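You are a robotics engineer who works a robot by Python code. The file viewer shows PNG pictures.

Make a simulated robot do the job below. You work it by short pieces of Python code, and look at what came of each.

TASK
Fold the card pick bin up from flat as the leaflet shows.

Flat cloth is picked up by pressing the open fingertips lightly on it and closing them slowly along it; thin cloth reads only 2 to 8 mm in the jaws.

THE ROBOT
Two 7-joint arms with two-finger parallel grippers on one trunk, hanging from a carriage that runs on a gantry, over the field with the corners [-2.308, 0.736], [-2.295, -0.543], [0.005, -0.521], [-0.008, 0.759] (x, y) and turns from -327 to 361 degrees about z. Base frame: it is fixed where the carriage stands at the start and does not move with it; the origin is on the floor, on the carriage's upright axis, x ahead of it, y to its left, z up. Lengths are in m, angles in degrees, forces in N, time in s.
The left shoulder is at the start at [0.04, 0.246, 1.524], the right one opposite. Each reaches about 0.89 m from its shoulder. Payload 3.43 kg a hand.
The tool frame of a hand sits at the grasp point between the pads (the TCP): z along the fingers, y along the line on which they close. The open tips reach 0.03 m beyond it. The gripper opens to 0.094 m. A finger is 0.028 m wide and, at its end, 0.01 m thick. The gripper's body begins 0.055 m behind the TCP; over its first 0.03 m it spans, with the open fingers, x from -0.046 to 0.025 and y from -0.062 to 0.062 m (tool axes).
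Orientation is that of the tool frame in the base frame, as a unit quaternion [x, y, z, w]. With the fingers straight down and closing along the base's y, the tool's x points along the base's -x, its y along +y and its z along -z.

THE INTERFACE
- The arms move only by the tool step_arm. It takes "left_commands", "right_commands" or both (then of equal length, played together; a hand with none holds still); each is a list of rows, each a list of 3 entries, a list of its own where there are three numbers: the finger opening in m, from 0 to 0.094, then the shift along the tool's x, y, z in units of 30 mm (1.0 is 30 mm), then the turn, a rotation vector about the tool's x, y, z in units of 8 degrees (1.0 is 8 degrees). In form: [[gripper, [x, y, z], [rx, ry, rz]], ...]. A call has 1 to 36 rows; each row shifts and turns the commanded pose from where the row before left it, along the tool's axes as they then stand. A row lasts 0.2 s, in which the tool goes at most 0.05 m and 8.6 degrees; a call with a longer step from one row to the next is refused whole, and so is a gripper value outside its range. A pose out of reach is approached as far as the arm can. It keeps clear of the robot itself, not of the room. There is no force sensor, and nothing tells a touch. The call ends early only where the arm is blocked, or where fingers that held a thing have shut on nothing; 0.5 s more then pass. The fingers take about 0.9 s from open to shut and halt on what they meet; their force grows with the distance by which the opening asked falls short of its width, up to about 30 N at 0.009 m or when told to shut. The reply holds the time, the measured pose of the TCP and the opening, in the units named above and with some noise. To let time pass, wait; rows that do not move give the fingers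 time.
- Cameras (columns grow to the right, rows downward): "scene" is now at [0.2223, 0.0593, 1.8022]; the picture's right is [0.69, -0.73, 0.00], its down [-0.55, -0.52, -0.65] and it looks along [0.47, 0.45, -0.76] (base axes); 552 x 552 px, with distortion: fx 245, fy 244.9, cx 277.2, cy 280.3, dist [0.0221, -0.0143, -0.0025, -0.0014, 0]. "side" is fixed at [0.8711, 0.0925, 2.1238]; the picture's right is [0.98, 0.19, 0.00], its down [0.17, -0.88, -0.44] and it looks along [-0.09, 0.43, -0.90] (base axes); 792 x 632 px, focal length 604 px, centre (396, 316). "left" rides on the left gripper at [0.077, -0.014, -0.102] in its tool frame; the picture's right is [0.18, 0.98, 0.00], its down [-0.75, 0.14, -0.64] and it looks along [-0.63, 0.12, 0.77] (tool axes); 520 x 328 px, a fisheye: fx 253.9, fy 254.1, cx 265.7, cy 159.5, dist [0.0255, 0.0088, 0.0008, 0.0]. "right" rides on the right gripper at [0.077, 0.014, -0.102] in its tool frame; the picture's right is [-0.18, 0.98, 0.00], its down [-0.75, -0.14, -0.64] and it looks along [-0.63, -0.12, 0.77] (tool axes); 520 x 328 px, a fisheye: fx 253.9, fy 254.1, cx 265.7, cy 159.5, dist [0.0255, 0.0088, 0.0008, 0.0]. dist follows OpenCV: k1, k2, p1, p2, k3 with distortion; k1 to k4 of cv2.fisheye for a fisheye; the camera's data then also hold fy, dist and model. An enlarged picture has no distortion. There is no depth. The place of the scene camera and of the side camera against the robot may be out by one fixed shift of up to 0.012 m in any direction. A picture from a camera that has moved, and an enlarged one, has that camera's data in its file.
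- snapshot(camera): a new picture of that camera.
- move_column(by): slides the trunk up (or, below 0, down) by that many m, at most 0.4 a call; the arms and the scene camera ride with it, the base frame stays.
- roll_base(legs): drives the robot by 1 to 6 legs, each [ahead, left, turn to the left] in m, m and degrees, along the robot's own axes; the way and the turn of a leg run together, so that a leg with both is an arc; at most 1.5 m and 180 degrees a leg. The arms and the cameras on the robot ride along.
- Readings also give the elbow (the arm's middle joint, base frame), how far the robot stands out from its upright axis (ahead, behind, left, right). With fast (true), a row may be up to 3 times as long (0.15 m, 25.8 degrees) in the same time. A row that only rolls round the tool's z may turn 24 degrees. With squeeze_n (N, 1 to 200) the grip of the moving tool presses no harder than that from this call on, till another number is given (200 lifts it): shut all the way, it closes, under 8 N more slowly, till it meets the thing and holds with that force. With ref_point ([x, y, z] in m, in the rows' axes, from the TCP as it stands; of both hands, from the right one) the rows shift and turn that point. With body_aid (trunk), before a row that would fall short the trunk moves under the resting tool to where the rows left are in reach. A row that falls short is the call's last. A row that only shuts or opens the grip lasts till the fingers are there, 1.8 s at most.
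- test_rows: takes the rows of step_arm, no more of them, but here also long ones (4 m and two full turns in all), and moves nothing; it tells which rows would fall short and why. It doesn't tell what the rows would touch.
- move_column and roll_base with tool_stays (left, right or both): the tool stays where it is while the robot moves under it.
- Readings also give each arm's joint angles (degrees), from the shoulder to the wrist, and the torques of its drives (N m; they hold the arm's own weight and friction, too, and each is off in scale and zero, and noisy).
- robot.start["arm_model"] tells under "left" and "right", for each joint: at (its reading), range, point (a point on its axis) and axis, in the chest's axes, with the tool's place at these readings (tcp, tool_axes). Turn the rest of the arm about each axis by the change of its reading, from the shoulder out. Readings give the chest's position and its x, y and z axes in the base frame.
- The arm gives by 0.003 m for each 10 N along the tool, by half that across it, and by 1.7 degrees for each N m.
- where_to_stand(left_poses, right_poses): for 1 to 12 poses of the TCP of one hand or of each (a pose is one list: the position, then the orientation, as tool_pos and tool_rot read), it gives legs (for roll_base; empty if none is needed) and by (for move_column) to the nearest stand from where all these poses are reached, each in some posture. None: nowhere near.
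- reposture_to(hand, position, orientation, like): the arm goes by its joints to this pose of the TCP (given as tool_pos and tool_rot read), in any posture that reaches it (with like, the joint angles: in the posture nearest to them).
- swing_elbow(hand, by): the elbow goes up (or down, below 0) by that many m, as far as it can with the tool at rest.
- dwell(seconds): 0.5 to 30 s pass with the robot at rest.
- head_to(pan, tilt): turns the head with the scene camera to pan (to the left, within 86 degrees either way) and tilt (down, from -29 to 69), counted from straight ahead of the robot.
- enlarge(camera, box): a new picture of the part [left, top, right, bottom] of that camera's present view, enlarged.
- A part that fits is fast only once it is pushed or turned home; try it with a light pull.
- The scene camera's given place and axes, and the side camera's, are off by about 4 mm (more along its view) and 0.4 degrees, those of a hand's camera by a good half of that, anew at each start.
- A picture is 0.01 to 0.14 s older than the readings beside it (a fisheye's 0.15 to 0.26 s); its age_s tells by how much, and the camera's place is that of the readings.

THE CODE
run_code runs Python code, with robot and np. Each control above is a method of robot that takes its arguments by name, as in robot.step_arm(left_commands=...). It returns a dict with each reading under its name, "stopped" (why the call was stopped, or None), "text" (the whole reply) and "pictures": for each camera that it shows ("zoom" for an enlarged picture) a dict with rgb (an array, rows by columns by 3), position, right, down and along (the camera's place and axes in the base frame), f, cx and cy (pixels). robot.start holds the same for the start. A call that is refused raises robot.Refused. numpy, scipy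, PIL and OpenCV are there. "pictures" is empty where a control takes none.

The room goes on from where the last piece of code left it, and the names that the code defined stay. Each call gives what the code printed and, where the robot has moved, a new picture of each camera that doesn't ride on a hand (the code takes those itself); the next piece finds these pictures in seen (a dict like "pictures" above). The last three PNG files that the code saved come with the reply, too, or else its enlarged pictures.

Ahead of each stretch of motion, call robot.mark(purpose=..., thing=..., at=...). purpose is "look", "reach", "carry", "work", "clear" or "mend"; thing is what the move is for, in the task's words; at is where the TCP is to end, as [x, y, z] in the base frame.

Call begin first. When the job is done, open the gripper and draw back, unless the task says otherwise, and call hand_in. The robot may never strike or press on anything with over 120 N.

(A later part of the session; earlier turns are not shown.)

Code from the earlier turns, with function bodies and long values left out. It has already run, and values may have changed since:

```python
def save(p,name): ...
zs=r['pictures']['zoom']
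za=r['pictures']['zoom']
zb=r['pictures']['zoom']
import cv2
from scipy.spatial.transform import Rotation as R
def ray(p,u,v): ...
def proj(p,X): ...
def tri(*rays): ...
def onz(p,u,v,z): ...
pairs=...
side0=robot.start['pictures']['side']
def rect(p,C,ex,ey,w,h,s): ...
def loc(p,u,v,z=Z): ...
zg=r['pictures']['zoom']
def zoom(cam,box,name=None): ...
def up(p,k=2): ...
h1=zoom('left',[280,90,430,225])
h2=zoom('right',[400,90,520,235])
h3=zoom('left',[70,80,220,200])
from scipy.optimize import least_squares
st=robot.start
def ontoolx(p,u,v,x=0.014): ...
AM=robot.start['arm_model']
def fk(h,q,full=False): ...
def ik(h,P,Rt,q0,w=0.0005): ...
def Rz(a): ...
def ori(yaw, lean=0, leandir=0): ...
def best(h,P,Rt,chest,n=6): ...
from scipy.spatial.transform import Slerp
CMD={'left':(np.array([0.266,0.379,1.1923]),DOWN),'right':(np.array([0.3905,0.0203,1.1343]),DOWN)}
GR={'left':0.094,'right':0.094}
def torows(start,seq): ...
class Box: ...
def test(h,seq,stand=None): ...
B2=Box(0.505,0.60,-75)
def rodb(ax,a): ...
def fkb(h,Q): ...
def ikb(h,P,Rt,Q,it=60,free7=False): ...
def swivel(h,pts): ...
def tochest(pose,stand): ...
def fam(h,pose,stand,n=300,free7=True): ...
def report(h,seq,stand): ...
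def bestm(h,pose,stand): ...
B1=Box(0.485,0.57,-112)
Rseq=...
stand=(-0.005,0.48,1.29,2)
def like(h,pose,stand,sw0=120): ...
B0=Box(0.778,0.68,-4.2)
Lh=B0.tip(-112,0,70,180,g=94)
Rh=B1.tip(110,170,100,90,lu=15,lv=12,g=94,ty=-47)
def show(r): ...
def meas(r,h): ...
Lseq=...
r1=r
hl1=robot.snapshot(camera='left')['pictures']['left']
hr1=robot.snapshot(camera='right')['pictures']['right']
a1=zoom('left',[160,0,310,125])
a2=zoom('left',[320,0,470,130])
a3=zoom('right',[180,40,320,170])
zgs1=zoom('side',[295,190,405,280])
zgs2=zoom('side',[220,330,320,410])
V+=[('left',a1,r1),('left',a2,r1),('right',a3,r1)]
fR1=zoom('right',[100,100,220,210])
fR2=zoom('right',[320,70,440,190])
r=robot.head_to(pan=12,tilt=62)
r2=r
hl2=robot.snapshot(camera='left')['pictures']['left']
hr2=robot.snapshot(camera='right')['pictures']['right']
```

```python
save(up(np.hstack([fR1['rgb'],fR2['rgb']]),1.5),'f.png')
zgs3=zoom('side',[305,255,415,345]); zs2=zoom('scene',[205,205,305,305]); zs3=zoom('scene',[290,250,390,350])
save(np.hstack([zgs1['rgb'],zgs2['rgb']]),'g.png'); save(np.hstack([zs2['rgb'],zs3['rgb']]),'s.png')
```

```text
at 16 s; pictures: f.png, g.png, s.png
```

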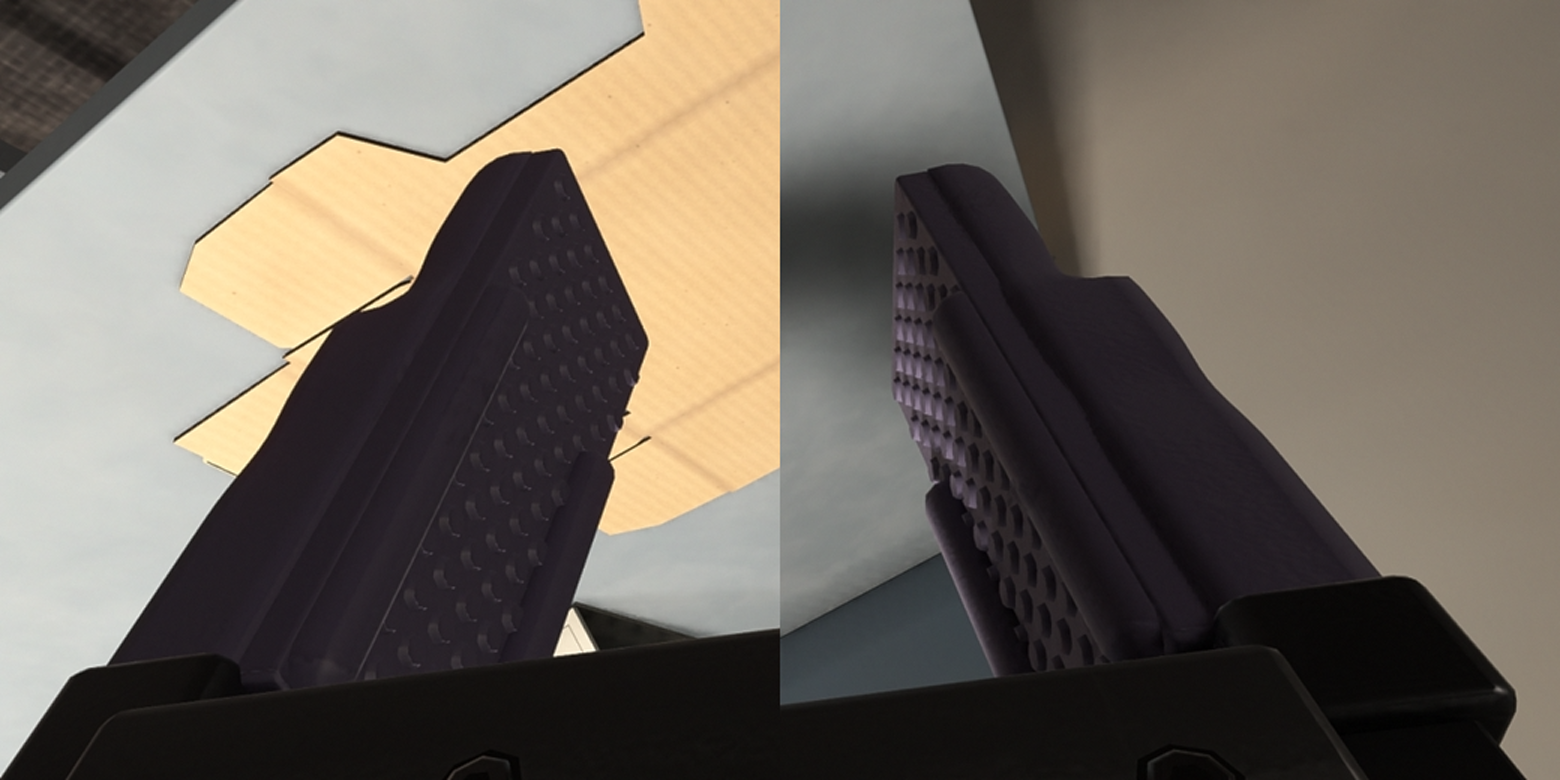

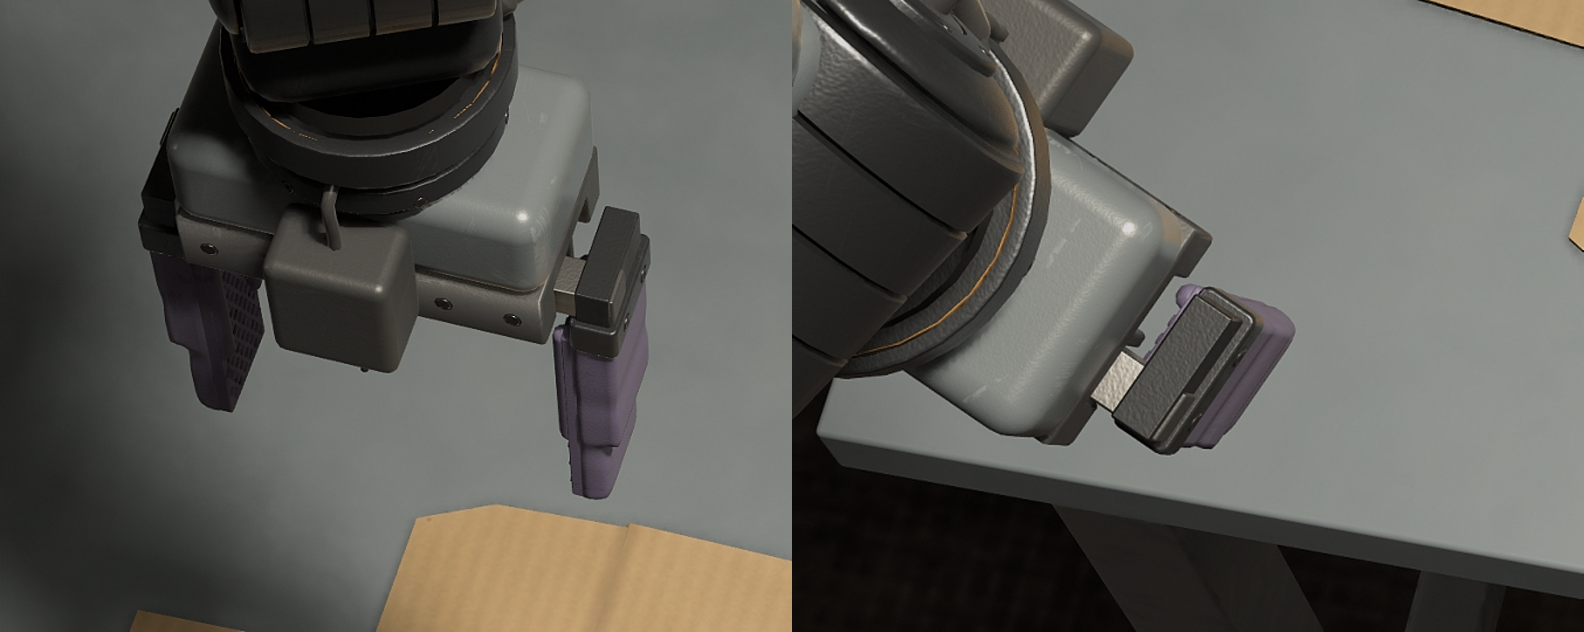

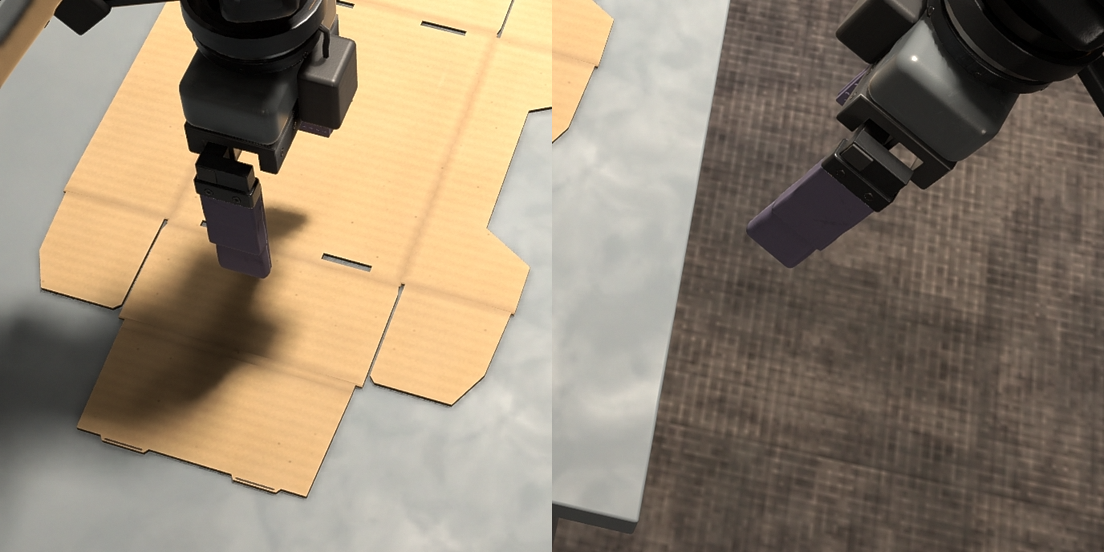

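```python
MP={'Lin_b':(-259.5,71),'Lin_f':(-259.5,-71),'Rin_b':(259.5,71),'Rin_f':(259.5,-71),'Lslot_b':(-101.9,40.3),'Lslot_f':(-101.9,-40.3),'Rslot_b':(101.9,40.3),'Rslot_f':(101.9,-40.3),
'notchL':(-50,-115.6),'notchR':(50,-115.6),'topL':(-70.2,-149.7),'topR':(70.2,-149.7),'earFL1':(-177.5,-132),'earFL2':(-152.6,-144.5),'earBL1':(-177.5,132),'earBL2':(-152.6,144.5),
'earFR1':(177.5,-132),'earFR2':(152.6,-144.5),'earBR1':(177.5,132),'earBR2':(152.6,144.5),'Lout_f':(-182.3,-78),'Rout_f':(182.3,-78)}
OBS=[]
for k,(a_,z_,b_) in pairs.items():
    k=k.replace('_back','_b').replace('_front','_f'); OBS+=[('scene',zs,0,k,a_),('side',z_,0,k,b_)]
def add(cam,p,stn,d,s=1,off=(0,0)):
    for k,uv in d.items(): OBS.append((cam,p,stn,k,((uv[0]-off[0])/s,(uv[1]-off[1])/s)))
add('left',a1,1,{'Lslot_b':(403.5,75),'Lslot_f':(372.5,250.5),'Lin_f':(83,253),'earFL1':(226,381),'earFL2':(265,407),'topL':(390,435),'notchL':(430,393),'Lout_f':(223,292)})
add('left',a2,1,{'Rslot_b':(186,229.5),'Rslot_f':(131.5,342),'Rin_b':(408.5,228.5),'Rin_f':(281,408),'earBR1':(375,92),'earBR2':(356,55),'notchR':(36.5,415)})
add('right',a3,1,{'Lslot_f':(217.5,256),'Lslot_b':(276.5,327),'Lin_f':(414.5,89.5),'Lin_b':(483,245),'earFL1':(244,83),'earFL2':(195,89),'topL':(69.5,160),'notchL':(80,220),'earBL1':(411,347)})
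add('right',fR1,1,{'topR':(339,135),'notchR':(446,162),'Rin_f':(175,441),'earFR1':(181,289)},1.5)
add('left',hl2,2,{'Lslot_b':(573.5,55.5),'Lslot_f':(533,232.5),'Rslot_b':(950.5,181.5),'Rslot_f':(878.5,301),'Lin_f':(217,246),'earFL1':(369.5,354)},2)
add('right',hr2,2,{'Lslot_f':(518.5,1026),'earFL1':(554,926),'topL':(410,986),'notchL':(414,1019)},2,(0,656))
add('left',h1,0,{'earFL1':(214,652),'earFL2':(163,689),'topL':(91,801),'Lin_b':(752,603),'TC':(113,191)},2)
add('right',h2,0,{'earFL1':(916,187),'earFL2':(828,251),'topL':(676,423),'Rin_f':(464,841),'Rslot_f':(683,670),'Rslot_b':(850,659)},2)
add('scene',zs2,2,{'Lslot_f':(346.5,262.5),'Rslot_f':(443.5,28),'Lin_f':(306,495),'Lin_b':(77,427.5),'earFL1':(452,403.5),'earBL1':(41,287),'topL':(529,267),'notchL':(487,228)})
add('scene',zs3,2,{'TC':(636-552,521)}); add('side',zgs2,1,{'TC':(818-792,431)})
add('left',h1,0,{('left',1,1):(380,277),('left',-1,1):(286,485)},2); add('left',h3,0,{('left',1,-1):(828,272),('left',-1,-1):(834,492)},2)
add('right',fR1,1,{('right',1,-1):(561,150),('right',-1,-1):(648,343)},1.5); add('right',fR2,1,{('right',1,1):(897,177),('right',-1,1):(892,392)},1.5,(780,0))
add('side',zgs1,1,{('left',-1,-1):(233,411),('left',-1,1):(573,493)}); add('side',zg,0,{('left',-1,1):(548,270),('left',-1,-1):(427,541)})
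STN=[st,r1,r2]; CAMS=['side','scene','left','right']
def corr(p,c,extra=np.zeros(3)):
    M=np.stack([p['right'],p['down'],p['along']],1); M2=M@R.from_rotvec(c[3:6]).as_matrix()
    q=dict(p); q['position']=p['position']+M@c[:3]+extra; q['right'],q['down'],q['along']=M2.T; return q
def unpack(x): return dict(zip(CAMS,x[:24].reshape(4,6))),x[24:27],x[27:32],x[32:35],x[35:37],x[37:].reshape(3,3,3)
def resid(x,raw=False):
    C,sh,bl,fg,tc,no=unpack(x); B=Box(bl[0],bl[1],bl[3],bl[2]); out=[]
    for cam,p,s_,k,uv in OBS:
        ex_={'side':sh,'scene':sh+no[s_,2],'left':no[s_,0],'right':no[s_,1]}[cam]; q=corr(p,C[cam],ex_)
        if k=='TC': X=np.r_[tc,bl[2]-0.002]
        elif isinstance(k,tuple):
            P,Q=meas(STN[s_],k[0]); X=P+no[s_,int(k[0]=='right')]+Q.apply(fg*[k[1],k[2],1])
        else: X=B.p(MP[k][0]*bl[4],MP[k][1]*bl[4],0)
        o,d=ray(q,*uv); e=(X-o)/np.linalg.norm(X-o)-d; sg=(1.0 if 'dist' not in p else 0.5)/p['f']+ (0.0005 if isinstance(k,tuple) else 0.0002)/np.linalg.norm(X-o)+0.0005*(cam in('left','right'))
        out.append(e*np.linalg.norm(X-o)*1000 if raw else e/sg)
    if raw: return out
    pr=[C['side']/np.r_[.003,.003,.005,[.005]*3],C['scene']/np.r_[.003,.003,.005,[.005]*3],C['left']/np.r_[[.002]*3,[.003]*3],C['right']/np.r_[[.002]*3,[.003]*3],sh/.005,(fg-[.0135,.047,.0295])/[.0007,.0007,.0005],no.ravel()/.0008]
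    return np.concatenate(out+pr)
x0=np.r_[np.zeros(27),0.778,0.68,0.85,-4.2,1,.0135,.047,.0295,0.4,0.465,np.zeros(27)]
sol=least_squares(resid,x0,loss='soft_l1',x_scale='jac'); CAL,SH,bl,fg,tc,no=unpack(sol.x)
sd=np.sqrt(np.diag(np.linalg.inv(sol.jac.T@sol.jac)))
print(CAL,SH,bl,sd[27:32],fg,tc,no*1000,sep='\n')
e=np.linalg.norm(resid(sol.x,True),axis=1); print(e.mean(),[(OBS[i][0],OBS[i][2],OBS[i][3],round(e[i],1)) for i in np.argsort(-e)[:8]])
```

```text
{'side': array([-0.0009, -0.0018,  0.0033,  0.0021, -0.0037,  0.0054]), 'scene': array([ 0.0013,  0.0003, -0.    , -0.0034,  0.0022, -0.0003]), 'left': array([ 0.004 , -0.0009, -0.0008, -0.0016,  0.0012,  0.0004]), 'right': array([ 0.0016,  0.0021, -0.0008, -0.0009, -0.0001, -0.002 ])}
[-0.0012  0.0045 -0.0005]
[ 0.7779  0.686   0.8539 -4.5186  0.9959]
[0.0007 0.0008 0.0011 0.0951 0.002 ]
[0.0137 0.0477 0.0295]
[0.3971 0.4728]
[[[ 1.1316  0.1486  0.264 ]
  [-0.1984 -0.0336 -0.1907]
  [ 0.1169 -0.0468 -0.061 ]]

 [[-0.5049  0.7295  0.0207]
  [ 0.1501 -0.1422  0.623 ]
  [ 0.      0.     -0.    ]]

 [[-0.0287 -0.3373 -0.3077]
  [-0.1235 -0.3062 -0.2961]
  [-0.0608  0.0157  0.0626]]]
0.516238745383278 [('scene', 0, 'earBR2', np.float64(3.1)), ('left', 0, 'topL', np.float64(1.9)), ('right', 2, 'topL', np.float64(1.6)), ('right', 1, 'earBL1', np.float64(1.5)), ('left', 1, 'notchL', np.float64(1.3)), ('scene', 0, 'earBL2', np.float64(1.3)), ('left', 0, 'TC', np.float64(1.2)), ('left', 0, 'earFL2', np.float64(1.2))]
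at 16 s; pictures: none, as the robot has not moved
```

```python
stand=(-0.0075,0.488,1.2905,1.8)
ZT=0.852
B0=Box(0.778,0.686,-4.5,ZT)
def cam(name,p): return corr(p,CAL[name],SH if name in('side','scene') else np.zeros(3))
sc=cam('side',side0)
for n,(u,v) in {'FL':(224,385),'BL':(298,156),'FR':(781,484)}.items(): print(n,onz(sc,u,v,ZT))
def selfmotion(h,pose,q,n=400):
    P,Rt=tochest(pose,stand); Q=np.array([q],float); Q,e,pts=ikb(h,P,Rt,Q,30); rg=np.array(AM[h]['range']); out=[]; prev=None
    for i in range(n):
        p,r_,pts,J=fkb(h,Q); v=np.linalg.svd(J[0])[2][-1]
        if prev is None:
            if fkb(h,Q+v*0.5)[2][0,3,2]<pts[0,3,2]: v=-v
        elif v@prev<0: v=-v
        prev=v; out.append(np.r_[Q[0],pts[0,3,2]*1000]); Q=Q+v*1.5
        if ((Q<rg[:,0])|(Q>rg[:,1])).any(): break
        Q,e,_=ikb(h,P,Rt,Q,3)
    return np.array(out)
for dx in (0,0.03,0.05,0.08,0.12):
    o=selfmotion('left',Box(0.778-dx,0.686-0.4*dx,-4.5-dx*360,ZT).tip(-112,0,2,180,g=94),[55,0,0,40,-20,-90,-60],220)
    print(dx,len(o)); print(np.round(o[::20]).astype(int))
```

```text
FL [0.3994 0.4722 0.852 ]
BL [0.3906 1.1341 0.852 ]
FR [1.5915 0.4833 0.852 ]
0 44
[[  53   -2   -2   36  -26  -89  -68 -179]
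 [  60    1   -6   24  -44  -82  -50 -144]
 [  70    0  -17    6  -49  -68  -44  -87]]
0.03 81
[[  46   -2    2   48  -35  -95  -73 -213]
 [  51    1    1   39  -55  -90  -54 -187]
 [  59    4  -10   27  -67  -78  -39 -147]
 [  67    5  -28   16  -72  -61  -30 -107]
 [  74    1  -45    2  -71  -43  -30  -70]]
0.05 188
[[  43   -2    5   54  -41  -98  -76 -227]
 [  48    0    6   45  -61  -95  -57 -204]
 [  55    4   -4   34  -74  -84  -41 -169]
 [  62    7  -23   26  -79  -66  -30 -135]
 [  67    8  -44   23  -81  -47  -23 -110]
 [  72    9  -65   23  -81  -27  -16  -93]
 [  76    9  -85   28  -79   -8   -7  -80]
 [  81   10 -105   35  -73    8    3  -61]
 [  87   10 -124   43  -63   22   15  -36]
 [  93    8 -141   51  -48   32   30   -7]]
0.08 41
[[  39   -4   10   60  -48 -102  -83 -242]
 [  44   -2   13   51  -68 -101  -65 -221]
 [  51    2    5   40  -84  -93  -46 -191]]
0.12 27
[[  36   -6   15   65  -56 -107  -93 -254]
 [  42   -6   22   56  -77 -109  -76 -233]]
at 16 s; pictures: none, as the robot has not moved
```

```python
def seg(a,b,v=0.03,w=7.5,n=None):
    if n is None: n=max(1,int(np.ceil(max(np.linalg.norm(b[0]-a[0])/v,np.degrees((a[1].inv()*b[1]).magnitude())/w)-1e-6)))
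    sl=Slerp([0,1],R.concatenate([a[1],b[1]]))
    return [(a[0]+(b[0]-a[0])*t,sl(t),a[2]+(b[2]-a[2])*t) for t in np.arange(1,n+1)/n]
def cur(h): return (CMD[h][0],CMD[h][1],GR[h])
def path(h,wps,start=None):
    a=start or cur(h); out=[]
    for w in wps:
        b,v=w; out+=seg(a,b,v); a=b
    return out
LOG=[]
def run(L=None,Rr=None,**kw):
    global last
    n=max(len(L or []),len(Rr or [])); i=0
    while i<n:
        m=min(36,n-i); args={}; ends={}
        for h,s_ in (('left',L),('right',Rr)):
            if s_:
                s_=(s_+[s_[-1]]*(n-len(s_)))[i:i+m]; args[h+'_commands']=torows(CMD[h],s_); ends[h]=s_[-1]
        last=robot.step_arm(**args,**kw); LOG.append(last)
        for h,e in ends.items(): CMD[h]=(e[0],e[1]); GR[h]=e[2]
        i+=m
        if last['stopped']: print('STOPPED',last['stopped'],last['text']); break
    brief(last); return last
def brief(r):
    print('t',r['time'],'chest',r['chest position'])
    for h in CMD:
        P,Q=meas(r,h); print(h,P,'err mm',np.round((P-CMD[h][0])*1000,1),'deg',np.round(np.degrees((Q*CMD[h][1].inv()).as_rotvec()),1),'g',r[h+'_gripper_width'],'\n   q',r[h+'_joint angles'],'tq',r[h+'_joint torques'],'elb',r[h+'_elbow'])
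def mark(pu,th,ps): robot.mark(purpose=pu,thing=th,at=[float(x) for x in ps[0]])
print([robot.snapshot(camera='left')['pictures']['left']['position'] for i in range(4)])
CMD['left']=(np.array([0.6648,0.692,0.9497]),CMD['left'][1]); CMD['right']=(np.array([0.558,0.4152,0.988]),CMD['right'][1])
p=path('left',[(B0.tip(-112,0,10,180,g=94),0.025),(B0.tip(-112,0,0.3,180,g=94),0.004)])
print(test('left',p)['text'])
mark('reach','card blank',p[-1]); r=run(L=p); print(r['text'])
```

```text
[array([0.6562, 0.7674, 1.0517]), array([0.6562, 0.7674, 1.0517]), array([0.6562, 0.7674, 1.0517]), array([0.6562, 0.7674, 1.0517])]
every row is in reach
t 17.9 chest [-0.008, 0.4892, 1.291]
left [0.6664 0.6939 0.8816] err mm [ 0.1 -0.9 -0.7] deg [ 0.1 -0.1 -0.1] g 0.0938 
   q [64.3, 1.6, -11.8, 16.5, -49.1, -75.0, -44.2] tq [25.17, 1.61, 1.9, 6.93, -0.04, 0.15, -0.18] elb [0.3435, 0.7475, 1.1726]
right [0.5583 0.4153 0.9878] err mm [ 0.3  0.1 -0.2] deg [-0.  -0.2 -0. ] g 0.0941 
   q [95.6, 22.9, -109.0, 76.1, -61.7, 23.5, 81.3] tq [24.52, -0.15, 8.36, -2.02, 0.53, 0.29, -0.01] elb [0.3677, 0.1453, 1.3099]
time: 17.9
left_tool_pos: [0.6664, 0.6939, 0.8816]
left_tool_rot: [0.735, 0.678, 0.001, 0.0]
left_gripper_width: 0.0938
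left_joint angles: [64.3, 1.6, -11.8, 16.5, -49.1, -75.0, -44.2]
left_joint torques: [25.17, 1.61, 1.9, 6.93, -0.04, 0.15, -0.18]
left_elbow: [0.3435, 0.7475, 1.1726]
right_tool_pos: [0.5583, 0.4153, 0.9878]
right_tool_rot: [-0.549, 0.819, 0.158, 0.052]
right_gripper_width: 0.0941
right_joint angles: [95.6, 22.9, -109.0, 76.1, -61.7, 23.5, 81.3]
right_joint torques: [24.52, -0.15, 8.36, -2.02, 0.53, 0.29, -0.01]
right_elbow: [0.3677, 0.1453, 1.3099]
left joints allow a turn about the tool's z of: [130.0, -310.0]
trunk travel left (down, up): [-0.444, 0.337]
robot x, y, heading: [-0.0066, 0.4874, 1.8]
stands out: [0.743, 0.094, 0.307, 0.432]
chest position: [-0.008, 0.4892, 1.291]
chest axes: [[0.9996, 0.0276, 0.0], [-0.0276, 0.9996, 0.0], [0.0, 0.0, 1.0]]
head pan, tilt: [12.0, 62.0]
at 18 s; pictures: scene, side
```

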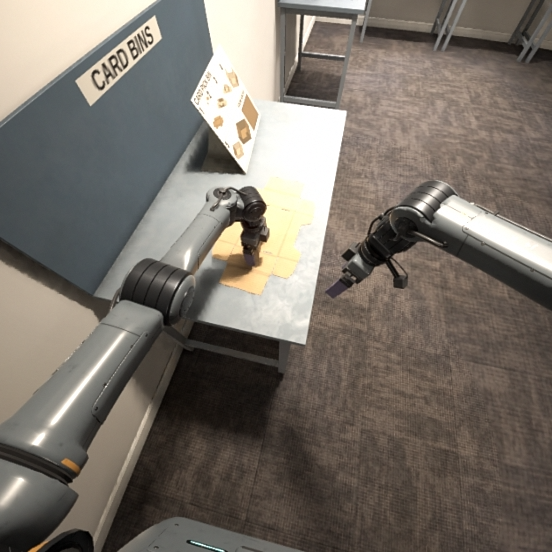

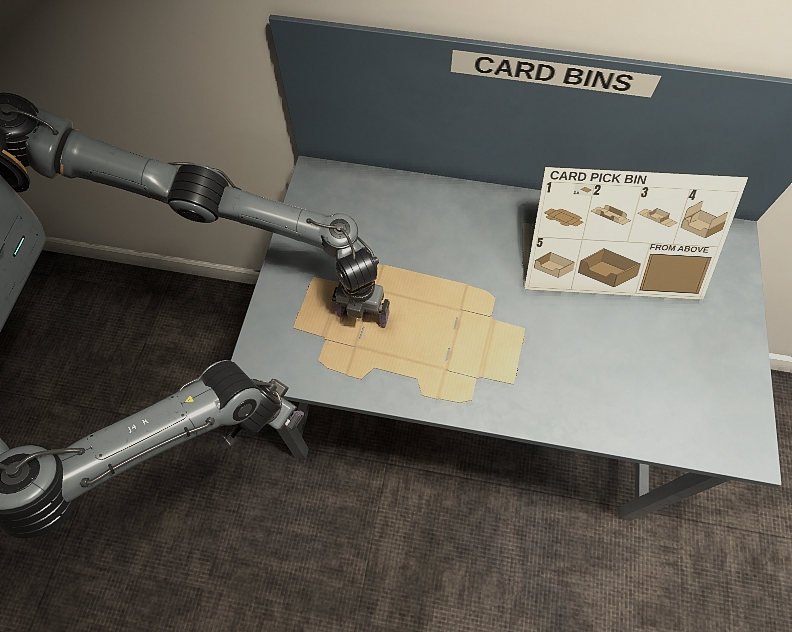

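```python
def zat(c,X,half,name=None):
    p=robot.snapshot(camera=c)['pictures'][c]; u,v=proj(cam(c,p),X)[0]; H,W=p['rgb'].shape[:2]
    return zoom(c,[max(0,u-half),max(0,v-half),min(W,u+half),min(H,v+half)],name)
r3=r
za3=zat('scene',B0.p(-160,0,10),35); zb3=zoom('left',[130,60,390,200]); zc3=zat('right',B0.p(-112,0,10),50)
save(np.hstack([cv2.resize(x['rgb'],(700,700),interpolation=cv2.INTER_CUBIC) for x in (za3,zc3)]),'a.png'); save(up(zb3),'b.png')
```

```text
at 18 s; pictures: a.png, b.png
```

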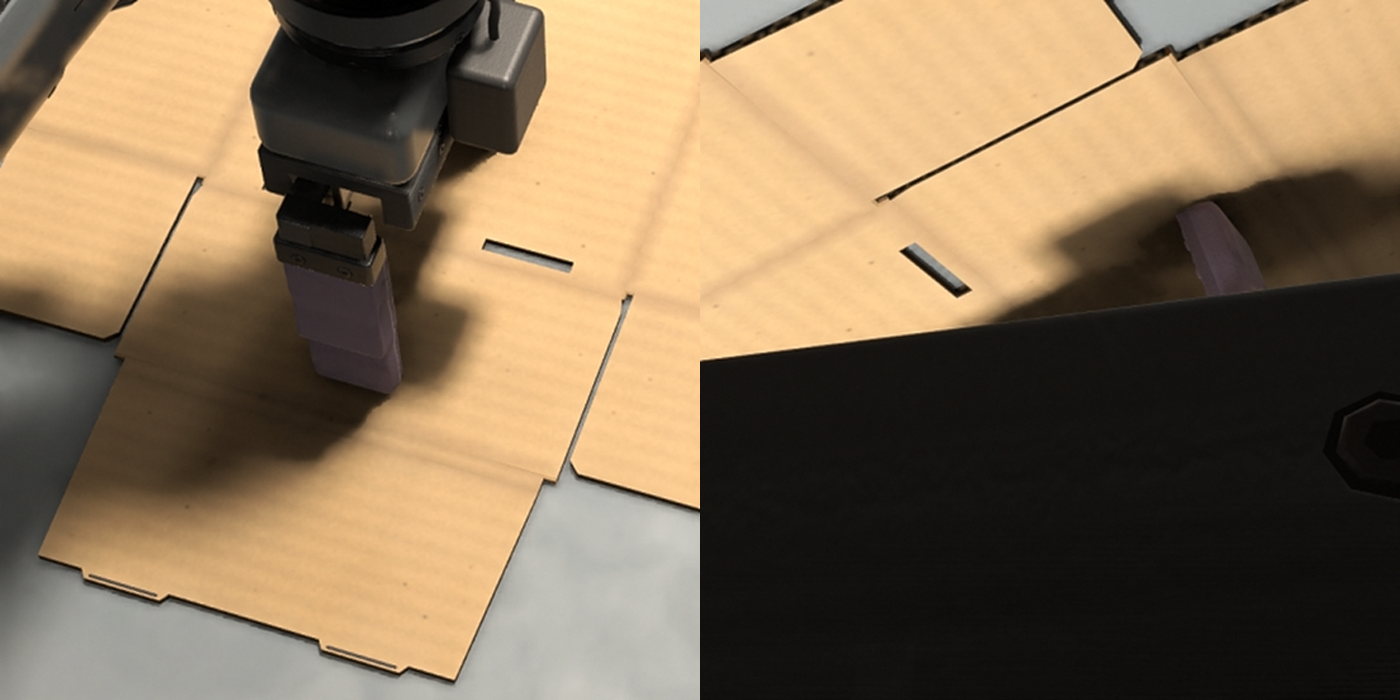

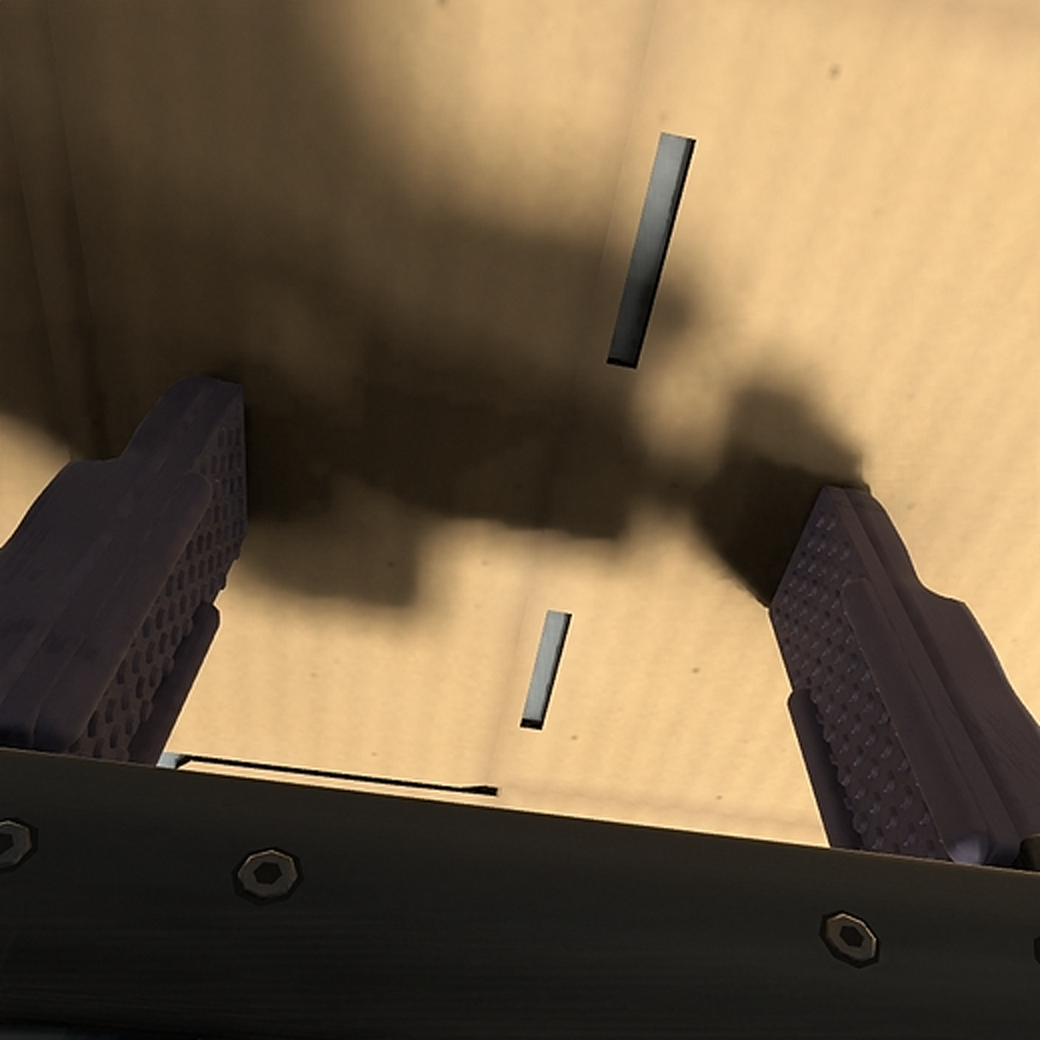

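```python
p=path('left',[(B0.tip(-112,0,-1.7,180,g=94),0.004)])
mark('work','card blank',p[-1]); r=run(L=p)
```

```text
t 18.3 chest [-0.008, 0.4892, 1.291]
left [0.6665 0.6939 0.8815] err mm [ 0.2 -0.9  1.2] deg [ 0.2 -0.  -0.1] g 0.0939 
   q [64.4, 1.5, -11.8, 16.2, -48.7, -75.1, -44.6] tq [23.42, 1.25, 1.68, 6.3, 0.11, 0.67, -0.16] elb [0.3461, 0.7482, 1.1725]
right [0.5583 0.4154 0.9877] err mm [ 0.3  0.2 -0.3] deg [0. 0. 0.] g 0.0941 
   q [95.5, 22.9, -109.0, 76.1, -61.7, 23.5, 81.2] tq [24.35, -0.02, 8.25, -1.97, 0.61, 0.28, 0.02] elb [0.3677, 0.1453, 1.3099]
at 18 s; pictures: scene, side
```

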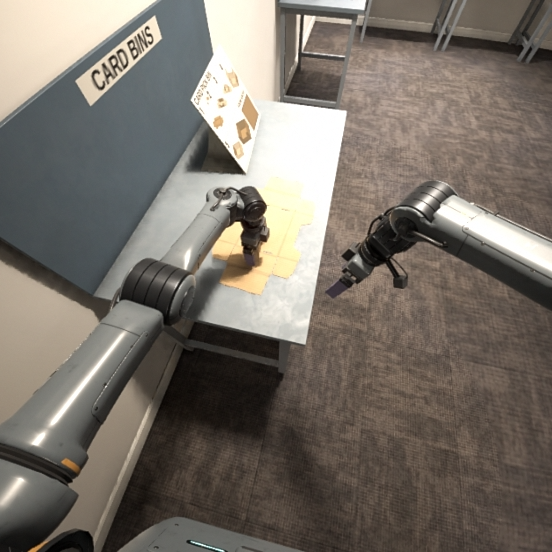

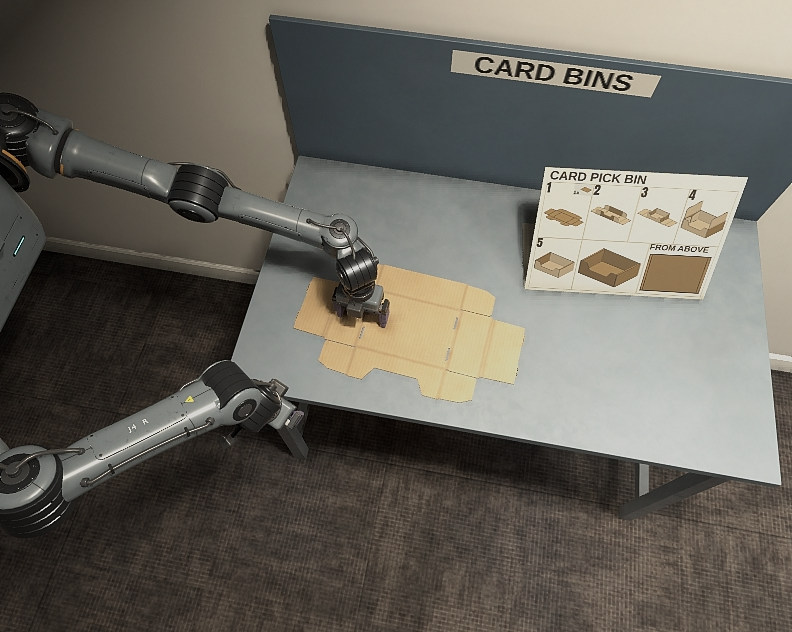

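```python
ZT=0.850
B0=Box(0.778,0.686,-4.5,ZT); B1=Box(0.485,0.577,-112,ZT)
A_=B0.tip(-112,0,-0.3,180,g=94); E_=B1.tip(-112,0,-0.3,180,g=94)
full=seg(A_,E_,n=22)
p=full[:7]; print(p[-1][0],test('left',p)['text'])
mark('carry','card blank',p[-1]); r=run(L=p)
zb4=zoom('left',[130,60,390,200]); save(np.hstack([zb3['rgb'],zb4['rgb']]),'b.png')
```

```text
[0.622  0.6904 0.8797] every row is in reach
t 20.2 chest [-0.008, 0.488, 1.2903]
left [0.6239 0.6896 0.8817] err mm [ 1.9 -0.8  2. ] deg [ 0.2 -0.2 -0.1] g 0.0935 
   q [58.6, 4.8, -16.0, 29.5, -78.8, -73.7, -47.5] tq [19.42, 2.58, 1.67, 4.67, -0.53, 0.09, -0.1] elb [0.3291, 0.7621, 1.1406]
right [0.5599 0.4167 0.9882] err mm [1.9 1.5 0.2] deg [-0.  -0.2 -0. ] g 0.0941 
   q [95.5, 22.9, -109.0, 76.1, -61.7, 23.5, 81.2] tq [24.7, 0.38, 8.31, -2.08, 0.54, 0.34, 0.03] elb [0.3677, 0.1453, 1.3099]
at 20 s; pictures: scene, side, b.png
```

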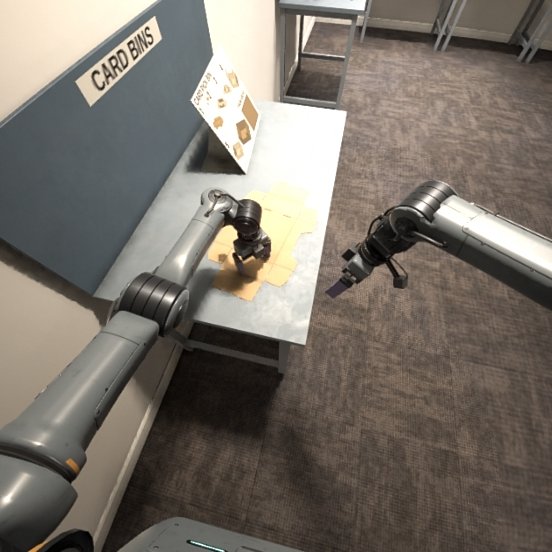

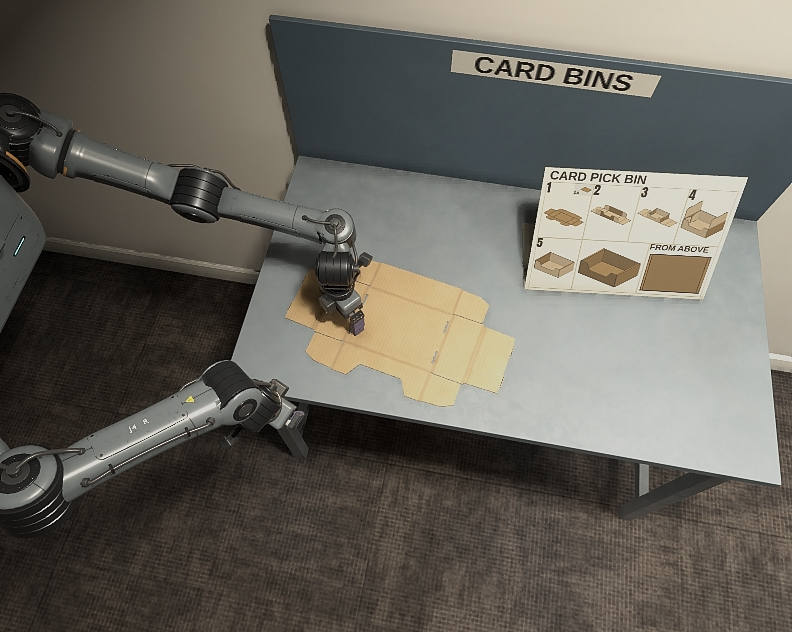

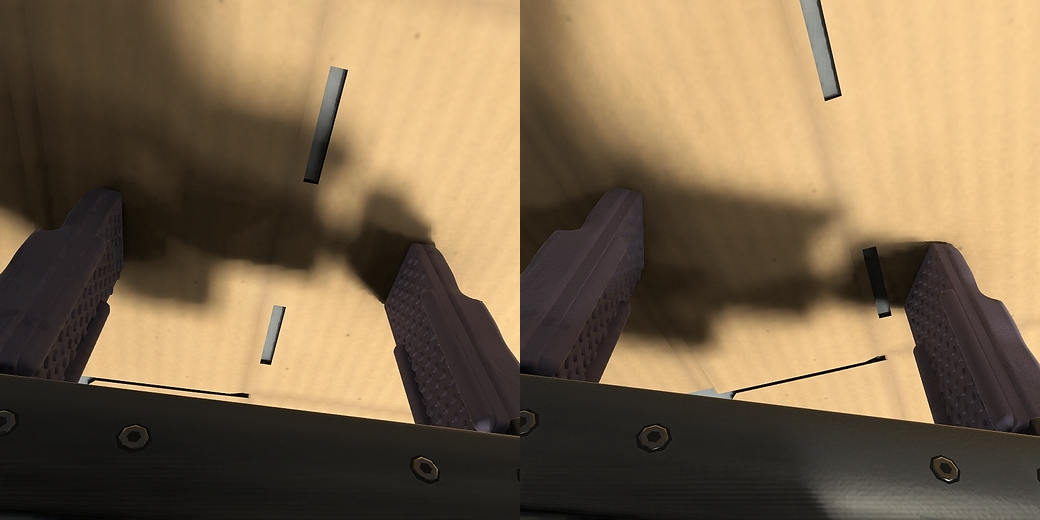

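```python
def fitpose(obs,x0,z=0.852):
    def f(x):
        B=Box(x[0],x[1],x[2],z); return np.concatenate([(onz(p,*uv,z)-B.p(*(np.array(MP[k] if isinstance(k,str) else k)*0.998),0))[:2]*1000 for p,k,uv in obs])
    s=least_squares(f,x0,x_scale=[.001,.001,.3]); print('pose',s.x,'rms',np.sqrt((s.fun**2).mean())); return Box(*s.x,ZT)
Bn=fitpose([(sc,'Lin_f',(286,317)),(sc,'Rin_b',(516,338)),(sc,'Rin_f',(499,394)),(sc,'topR',(405,397)),(sc,'topL',(345,374)),(sc,'earFL1',(306,351))],[0.76,0.67,-10])
q=cam('left',zb4); print(Bn.inv(onz(q,876-520,282,0.852)),Bn.inv(onz(q,885-520,357,0.852)),Bn.inv(onz(q,833-520,99,0.852)))
P,Q=meas(r,'left')
for y in (-.051,.051): print(Bn.inv(P+Q.apply([0,y,.03])),P+Q.apply([0,y,.03]),A_[0]+A_[1].apply([0,y,.03]))
```

```text
pose [  0.7563   0.6832 -10.3296] rms 1.6048262352691707
[-103.0135  -42.4824    2.    ] [-106.7508  -81.4243    2.    ] [-102.5492   21.6961    2.    ]
[-176.1547    7.0436    1.7042] [0.5842 0.7217 0.8517] [0.6155 0.6988 0.8497]
[-86.5048 -41.6072   1.6964] [0.6637 0.6577 0.8517] [0.7172 0.6908 0.8497]
at 20 s; pictures: none, as the robot has not moved
```

```python
mark('carry','card blank',cur('left'))
r=robot.swing_elbow(hand='left',by=0.115); print(r['stopped']); brief(r)
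```

```text
None
t 23.0 chest [-0.0077, 0.4875, 1.2908]
left [0.6228 0.6894 0.8838] err mm [ 0.8 -1.   4.1] deg [ 0.  -0.1  0. ] g 0.0941 
   q [86.0, 8.9, -121.3, 43.0, -64.2, 19.8, -0.3] tq [20.53, 1.48, 3.4, -2.68, -0.18, 0.21, -0.08] elb [0.3595, 0.7705, 1.2506]
right [0.5597 0.4169 0.9881] err mm [1.7 1.7 0.1] deg [-0.  -0.2 -0. ] g 0.0941 
   q [95.4, 22.9, -109.1, 76.1, -61.6, 23.4, 81.2] tq [24.67, -0.34, 8.29, -2.32, 0.56, 0.36, 0.0] elb [0.3659, 0.1466, 1.3131]
at 23 s; pictures: scene, side
```

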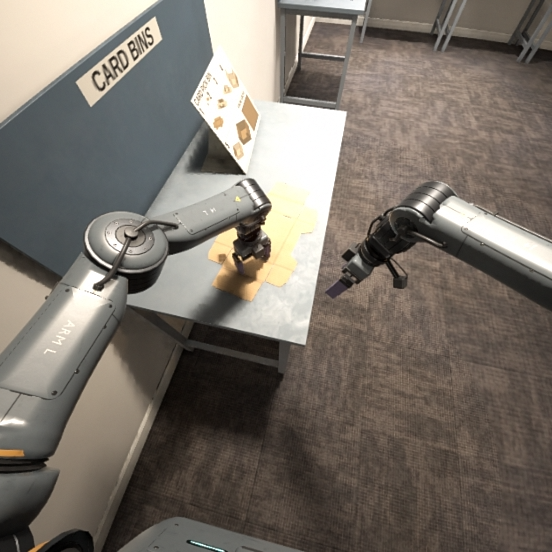

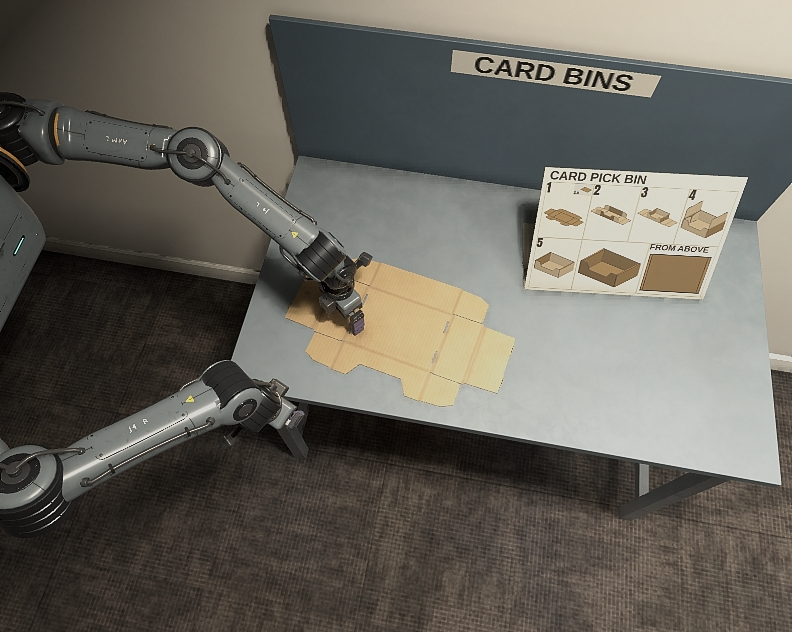

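```python
zb5=zoom('left',[130,60,390,200]); save(np.hstack([zb4['rgb'],zb5['rgb']]),'b.png')
def geo(h,q):
    P,RR,pts,J=fkb(h,np.array([q],float)); return P[0],RR[0],pts[0],J[0,3:].T/0.2
def greg(h,q):
    P,RR,pts,ax=geo(h,q); cols=[]
    for X,n in ((pts[3],3),(pts[4],4),(pts[5],5),(P,7),(P+RR@[0.05,0,0],7)):
        t=np.einsum('ij,ij->i',np.cross(X-pts,[0,0,9.81]),ax); t[n:]=0; cols.append(t)
    return np.array(cols).T
FREE=[('left',st),('right',st),('left',r1),('right',r1),('left',r2),('right',r2),('left',r3),('right',r3)]
def fitg():
    global GM
    A=np.vstack([greg(h,x[h+'_joint angles']) for h,x in FREE]); y=np.concatenate([x[h+'_joint torques'] for h,x in FREE]); GM=np.linalg.lstsq(A,y,rcond=None)[0]; return (y-A@GM).reshape(-1,7)
print(np.round(fitg(),2),GM)
def force(r,h):
    q=r[h+'_joint angles']; d=np.array(r[h+'_joint torques'])-greg(h,q)@GM; P,RR,pts,ax=geo(h,q); T=P+RR@[0,0,.03]
    J=np.cross(ax,T-pts); w=1/np.array([.5,.5,.3,.3,.1,.1,.1]); F=np.linalg.lstsq(J*w[:,None],-d*w,rcond=None)[0]; return np.round(F,1),np.round(d,2)
for x in LOG+[r]: print(force(x,'left'))
```

```text
[[-0.04  0.05 -0.28 -0.42 -0.4   0.65 -0.11]
 [ 1.06 -0.02 -0.68  0.44  0.19 -0.29 -0.01]
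 [-0.88  1.57  0.14  0.06  0.01 -0.12 -0.1 ]
 [ 0.66  0.31 -0.04 -0.64  0.14  0.4   0.05]
 [-0.63  2.    0.26 -0.17  0.01 -0.06 -0.1 ]
 [ 0.76  0.16 -0.22 -0.67  0.06  0.32  0.05]
 [-0.57  1.98  0.41 -0.1   0.03 -0.15 -0.18]
 [ 0.42 -0.05 -0.08 -0.63  0.04  0.31  0.07]] [ 3.4576  1.5465  1.1306  0.6712 -0.8466]
(array([-0.2, -1.4,  0.5]), array([-0.57,  1.98,  0.41, -0.1 ,  0.03, -0.15, -0.18]))
(array([-2.7, -0.4,  5.1]), array([-2.33,  1.63,  0.2 , -0.73,  0.18,  0.37, -0.16]))
(array([ 2.7, -1.3,  5.3]), array([-5.09,  2.62, -0.45, -1.85, -0.44, -0.19, -0.1 ]))
(array([-0.4, -1.6,  8.1]), array([-4.97,  1.57, -1.79, -0.09, -0.18, -0.21, -0.08]))
at 23 s; pictures: b.png
```

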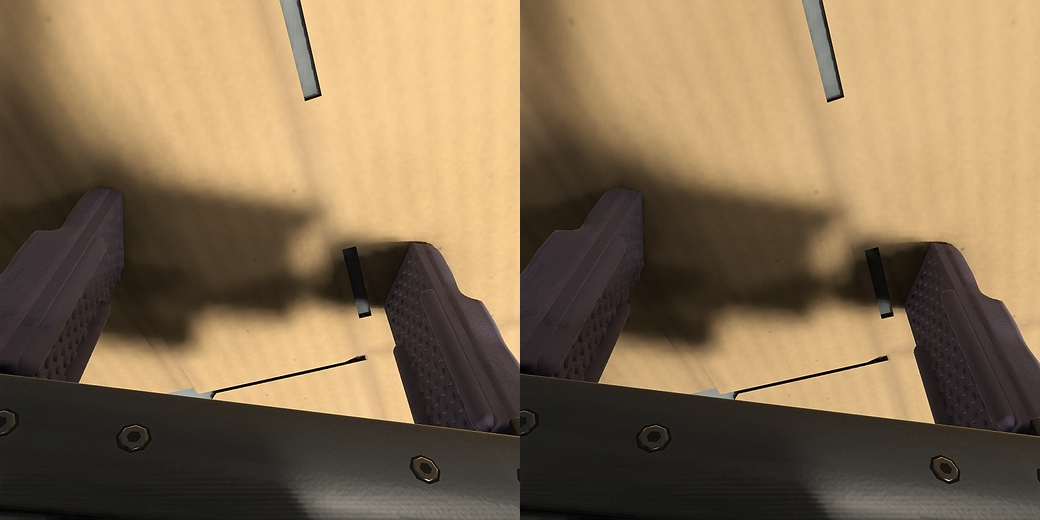

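```python
def dz(ps,d): return (ps[0]+np.array([0,0,d/1000]),ps[1],ps[2])
p=[dz(full[6],-2.3)]+[dz(x,-2.3) for x in full[7:11]]
print(test('left',p)['text'])
mark('carry','card blank',p[-1]); r=run(L=p); print(force(r,'left'))
zb6=zoom('left',[130,60,390,200]); save(np.hstack([zb5['rgb'],zb6['rgb']]),'b.png')
```

```text
every row is in reach
t 24.4 chest [-0.0072, 0.4877, 1.2908]
left [0.5994 0.6879 0.8824] err mm [2.7 0.1 5. ] deg [ 0.  -0.1  0.4] g 0.0937 
   q [89.0, 13.7, -122.8, 56.3, -61.1, 16.8, -12.3] tq [17.11, 1.96, 4.01, -0.71, -0.43, 0.59, -0.2] elb [0.3564, 0.7989, 1.2663]
right [0.5603 0.4171 0.9884] err mm [2.3 1.9 0.4] deg [-0.  -0.2 -0. ] g 0.0941 
   q [95.4, 22.9, -109.1, 76.1, -61.6, 23.4, 81.2] tq [25.01, -0.18, 8.35, -2.0, 0.51, 0.29, 0.01] elb [0.3659, 0.1466, 1.3131]
(array([ 1.4, -0.5, 11.4]), array([-7.65,  1.96, -2.03,  1.53, -0.35,  0.18, -0.2 ]))
at 24 s; pictures: scene, side, b.png
```

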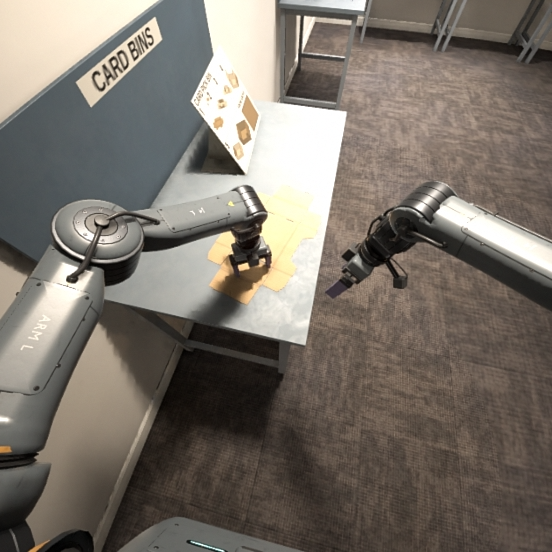

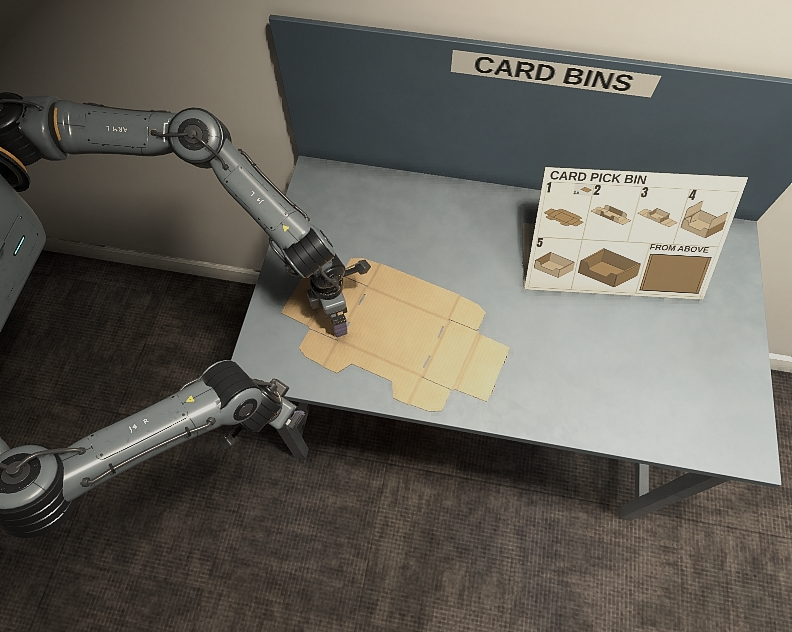

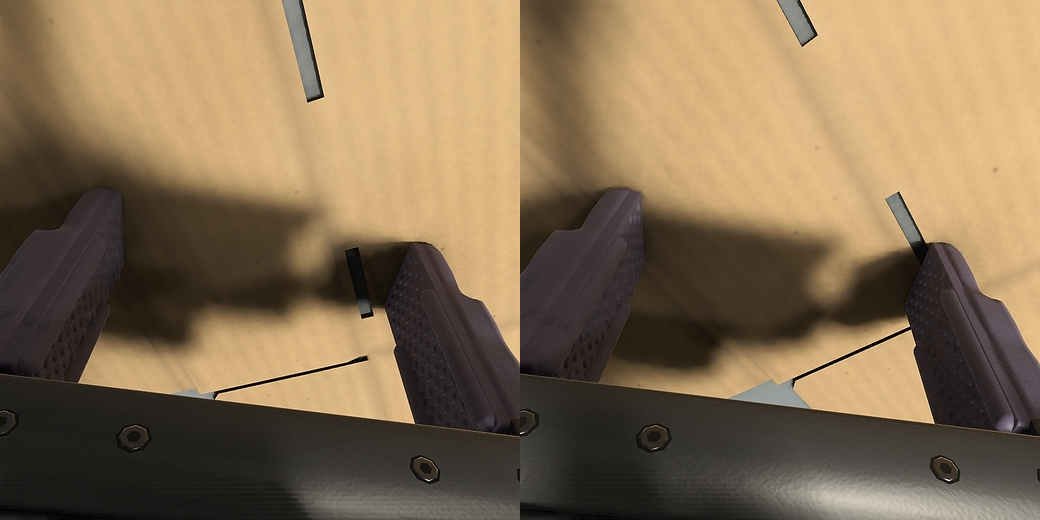

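```python
Bm=fitpose([(sc,'Lin_f',(281,311)),(sc,'Rin_b',(509,346)),(sc,'Rin_f',(488,401)),(sc,'topR',(392,397)),(sc,'topL',(335,373)),(sc,'earFL1',(299,346))],[0.76,0.67,-10])
P,Q=meas(r,'left')
for y in (-.051,.051): print(Bm.inv(P+Q.apply([0,y,.03])))
from scipy.optimize import minimize
def support(u,v,N):
    if u<-186: r_=(-259,-186,72)
    elif u<-109: r_=(-186,-109,78)
    else: r_=(-109,109,76)
    a=np.clip((u-r_[0])/(r_[1]-r_[0]),0,1); b=np.clip((v+r_[2])/2/r_[2],0,1)
    return [(r_[0],-r_[2],N*(1-a)*(1-b)),(r_[1],-r_[2],N*a*(1-b)),(r_[0],r_[2],N*(1-a)*b),(r_[1],r_[2],N*a*b)]
WP=[(su*u,sv*v) for su in(-1,1) for sv in(-1,1) for u,v in((109,76),(109,76),(109,76),(105,150),(177,140),(182,78),(259,71))]
def simdrag(B,fing,Ns,mu,W=0.5):
    x=np.array([B.c[0],B.c[1],B.ang]); slip=0
    for f0,f1 in zip(fing[:-1],fing[1:]):
        Bx=Box(*x,ZT); a=np.array([Bx.inv(f)[:2] for f in f0]); d=np.array([Bx.inv(f)[:2] for f in f1])-a
        S=np.array(sum([support(*a[i],Ns[i]) for i in range(len(a))],[])+[(u,v,W/len(WP)) for u,v in WP])
        pts=np.vstack([S[:,:2],a]); w=np.r_[S[:,2],mu*np.array(Ns)]; tg=np.vstack([np.zeros((len(S),2)),d])
        Jx=np.zeros((len(pts),2,3)); Jx[:,0,0]=1;Jx[:,1,1]=1;Jx[:,0,2]=-pts[:,1];Jx[:,1,2]=pts[:,0]; ww=w.copy()
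        for it in range(150):
            t=np.linalg.solve(np.einsum('n,nia,nib->ab',ww,Jx,Jx),np.einsum('n,nia,ni->a',ww,Jx,tg)); ww=w/(np.linalg.norm(Jx@t-tg,axis=1)+1e-4)
        x=x+np.r_[Bx.R.apply([t[0],t[1],0])[:2]/1000,np.degrees(t[2])]
    return x
def ftips(ps): return [ps[0]+ps[1].apply([x,y,.03]) for y in(-.051,.051) for x in (-.012,.012)]
for mu in (1.1,1.3,1.5,1.8,2.2):
  for fa in (0.5,0.75):
    print(mu,fa,simdrag(B0,[ftips(x) for x in [A_]+full[:7]],np.array([fa,fa,1-fa,1-fa])*2.6,mu),simdrag(Bn,[ftips(x) for x in full[6:11]],np.array([fa,fa,1-fa,1-fa])*6,mu))
print(Bn.c,Bn.ang,Bm.c,Bm.ang)
```

```text
pose [  0.7417   0.6781 -14.0828] rms 1.944180601971813
[-177.2132   10.2092    2.3718]
[-103.543   -60.3366    2.4283]
1.1 0.5 [ 0.778   0.686  -4.5013] [  0.7556   0.6827 -10.519 ]
1.1 0.75 [ 0.778   0.686  -4.5014] [  0.7548   0.6827 -10.6526]
1.3 0.5 [ 0.7632  0.6761 -9.2584] [  0.7403   0.6691 -16.9952]
1.3 0.75 [  0.7558   0.681  -10.2207] [  0.7423   0.6758 -14.912 ]
1.5 0.5 [  0.7411   0.6567 -19.9171] [  0.7373   0.663  -19.4421]
1.5 0.75 [  0.7432   0.672  -16.6474] [  0.7408   0.6718 -16.3455]
1.8 0.5 [  0.7281   0.6408 -28.7322] [  0.7308   0.6507 -23.8931]
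1.8 0.75 [  0.7377   0.6597 -21.7081] [  0.7388   0.6666 -18.1779]
2.2 0.5 [  0.7183   0.6263 -34.9918] [  0.7248   0.6388 -28.4586]
2.2 0.75 [  0.7329   0.6495 -25.6502] [  0.7362   0.6604 -20.411 ]
[0.7563 0.6832 0.85  ] -10.329589435647206 [0.7417 0.6781 0.85  ] -14.082821886172784
at 24 s; pictures: none, as the robot has not moved
```

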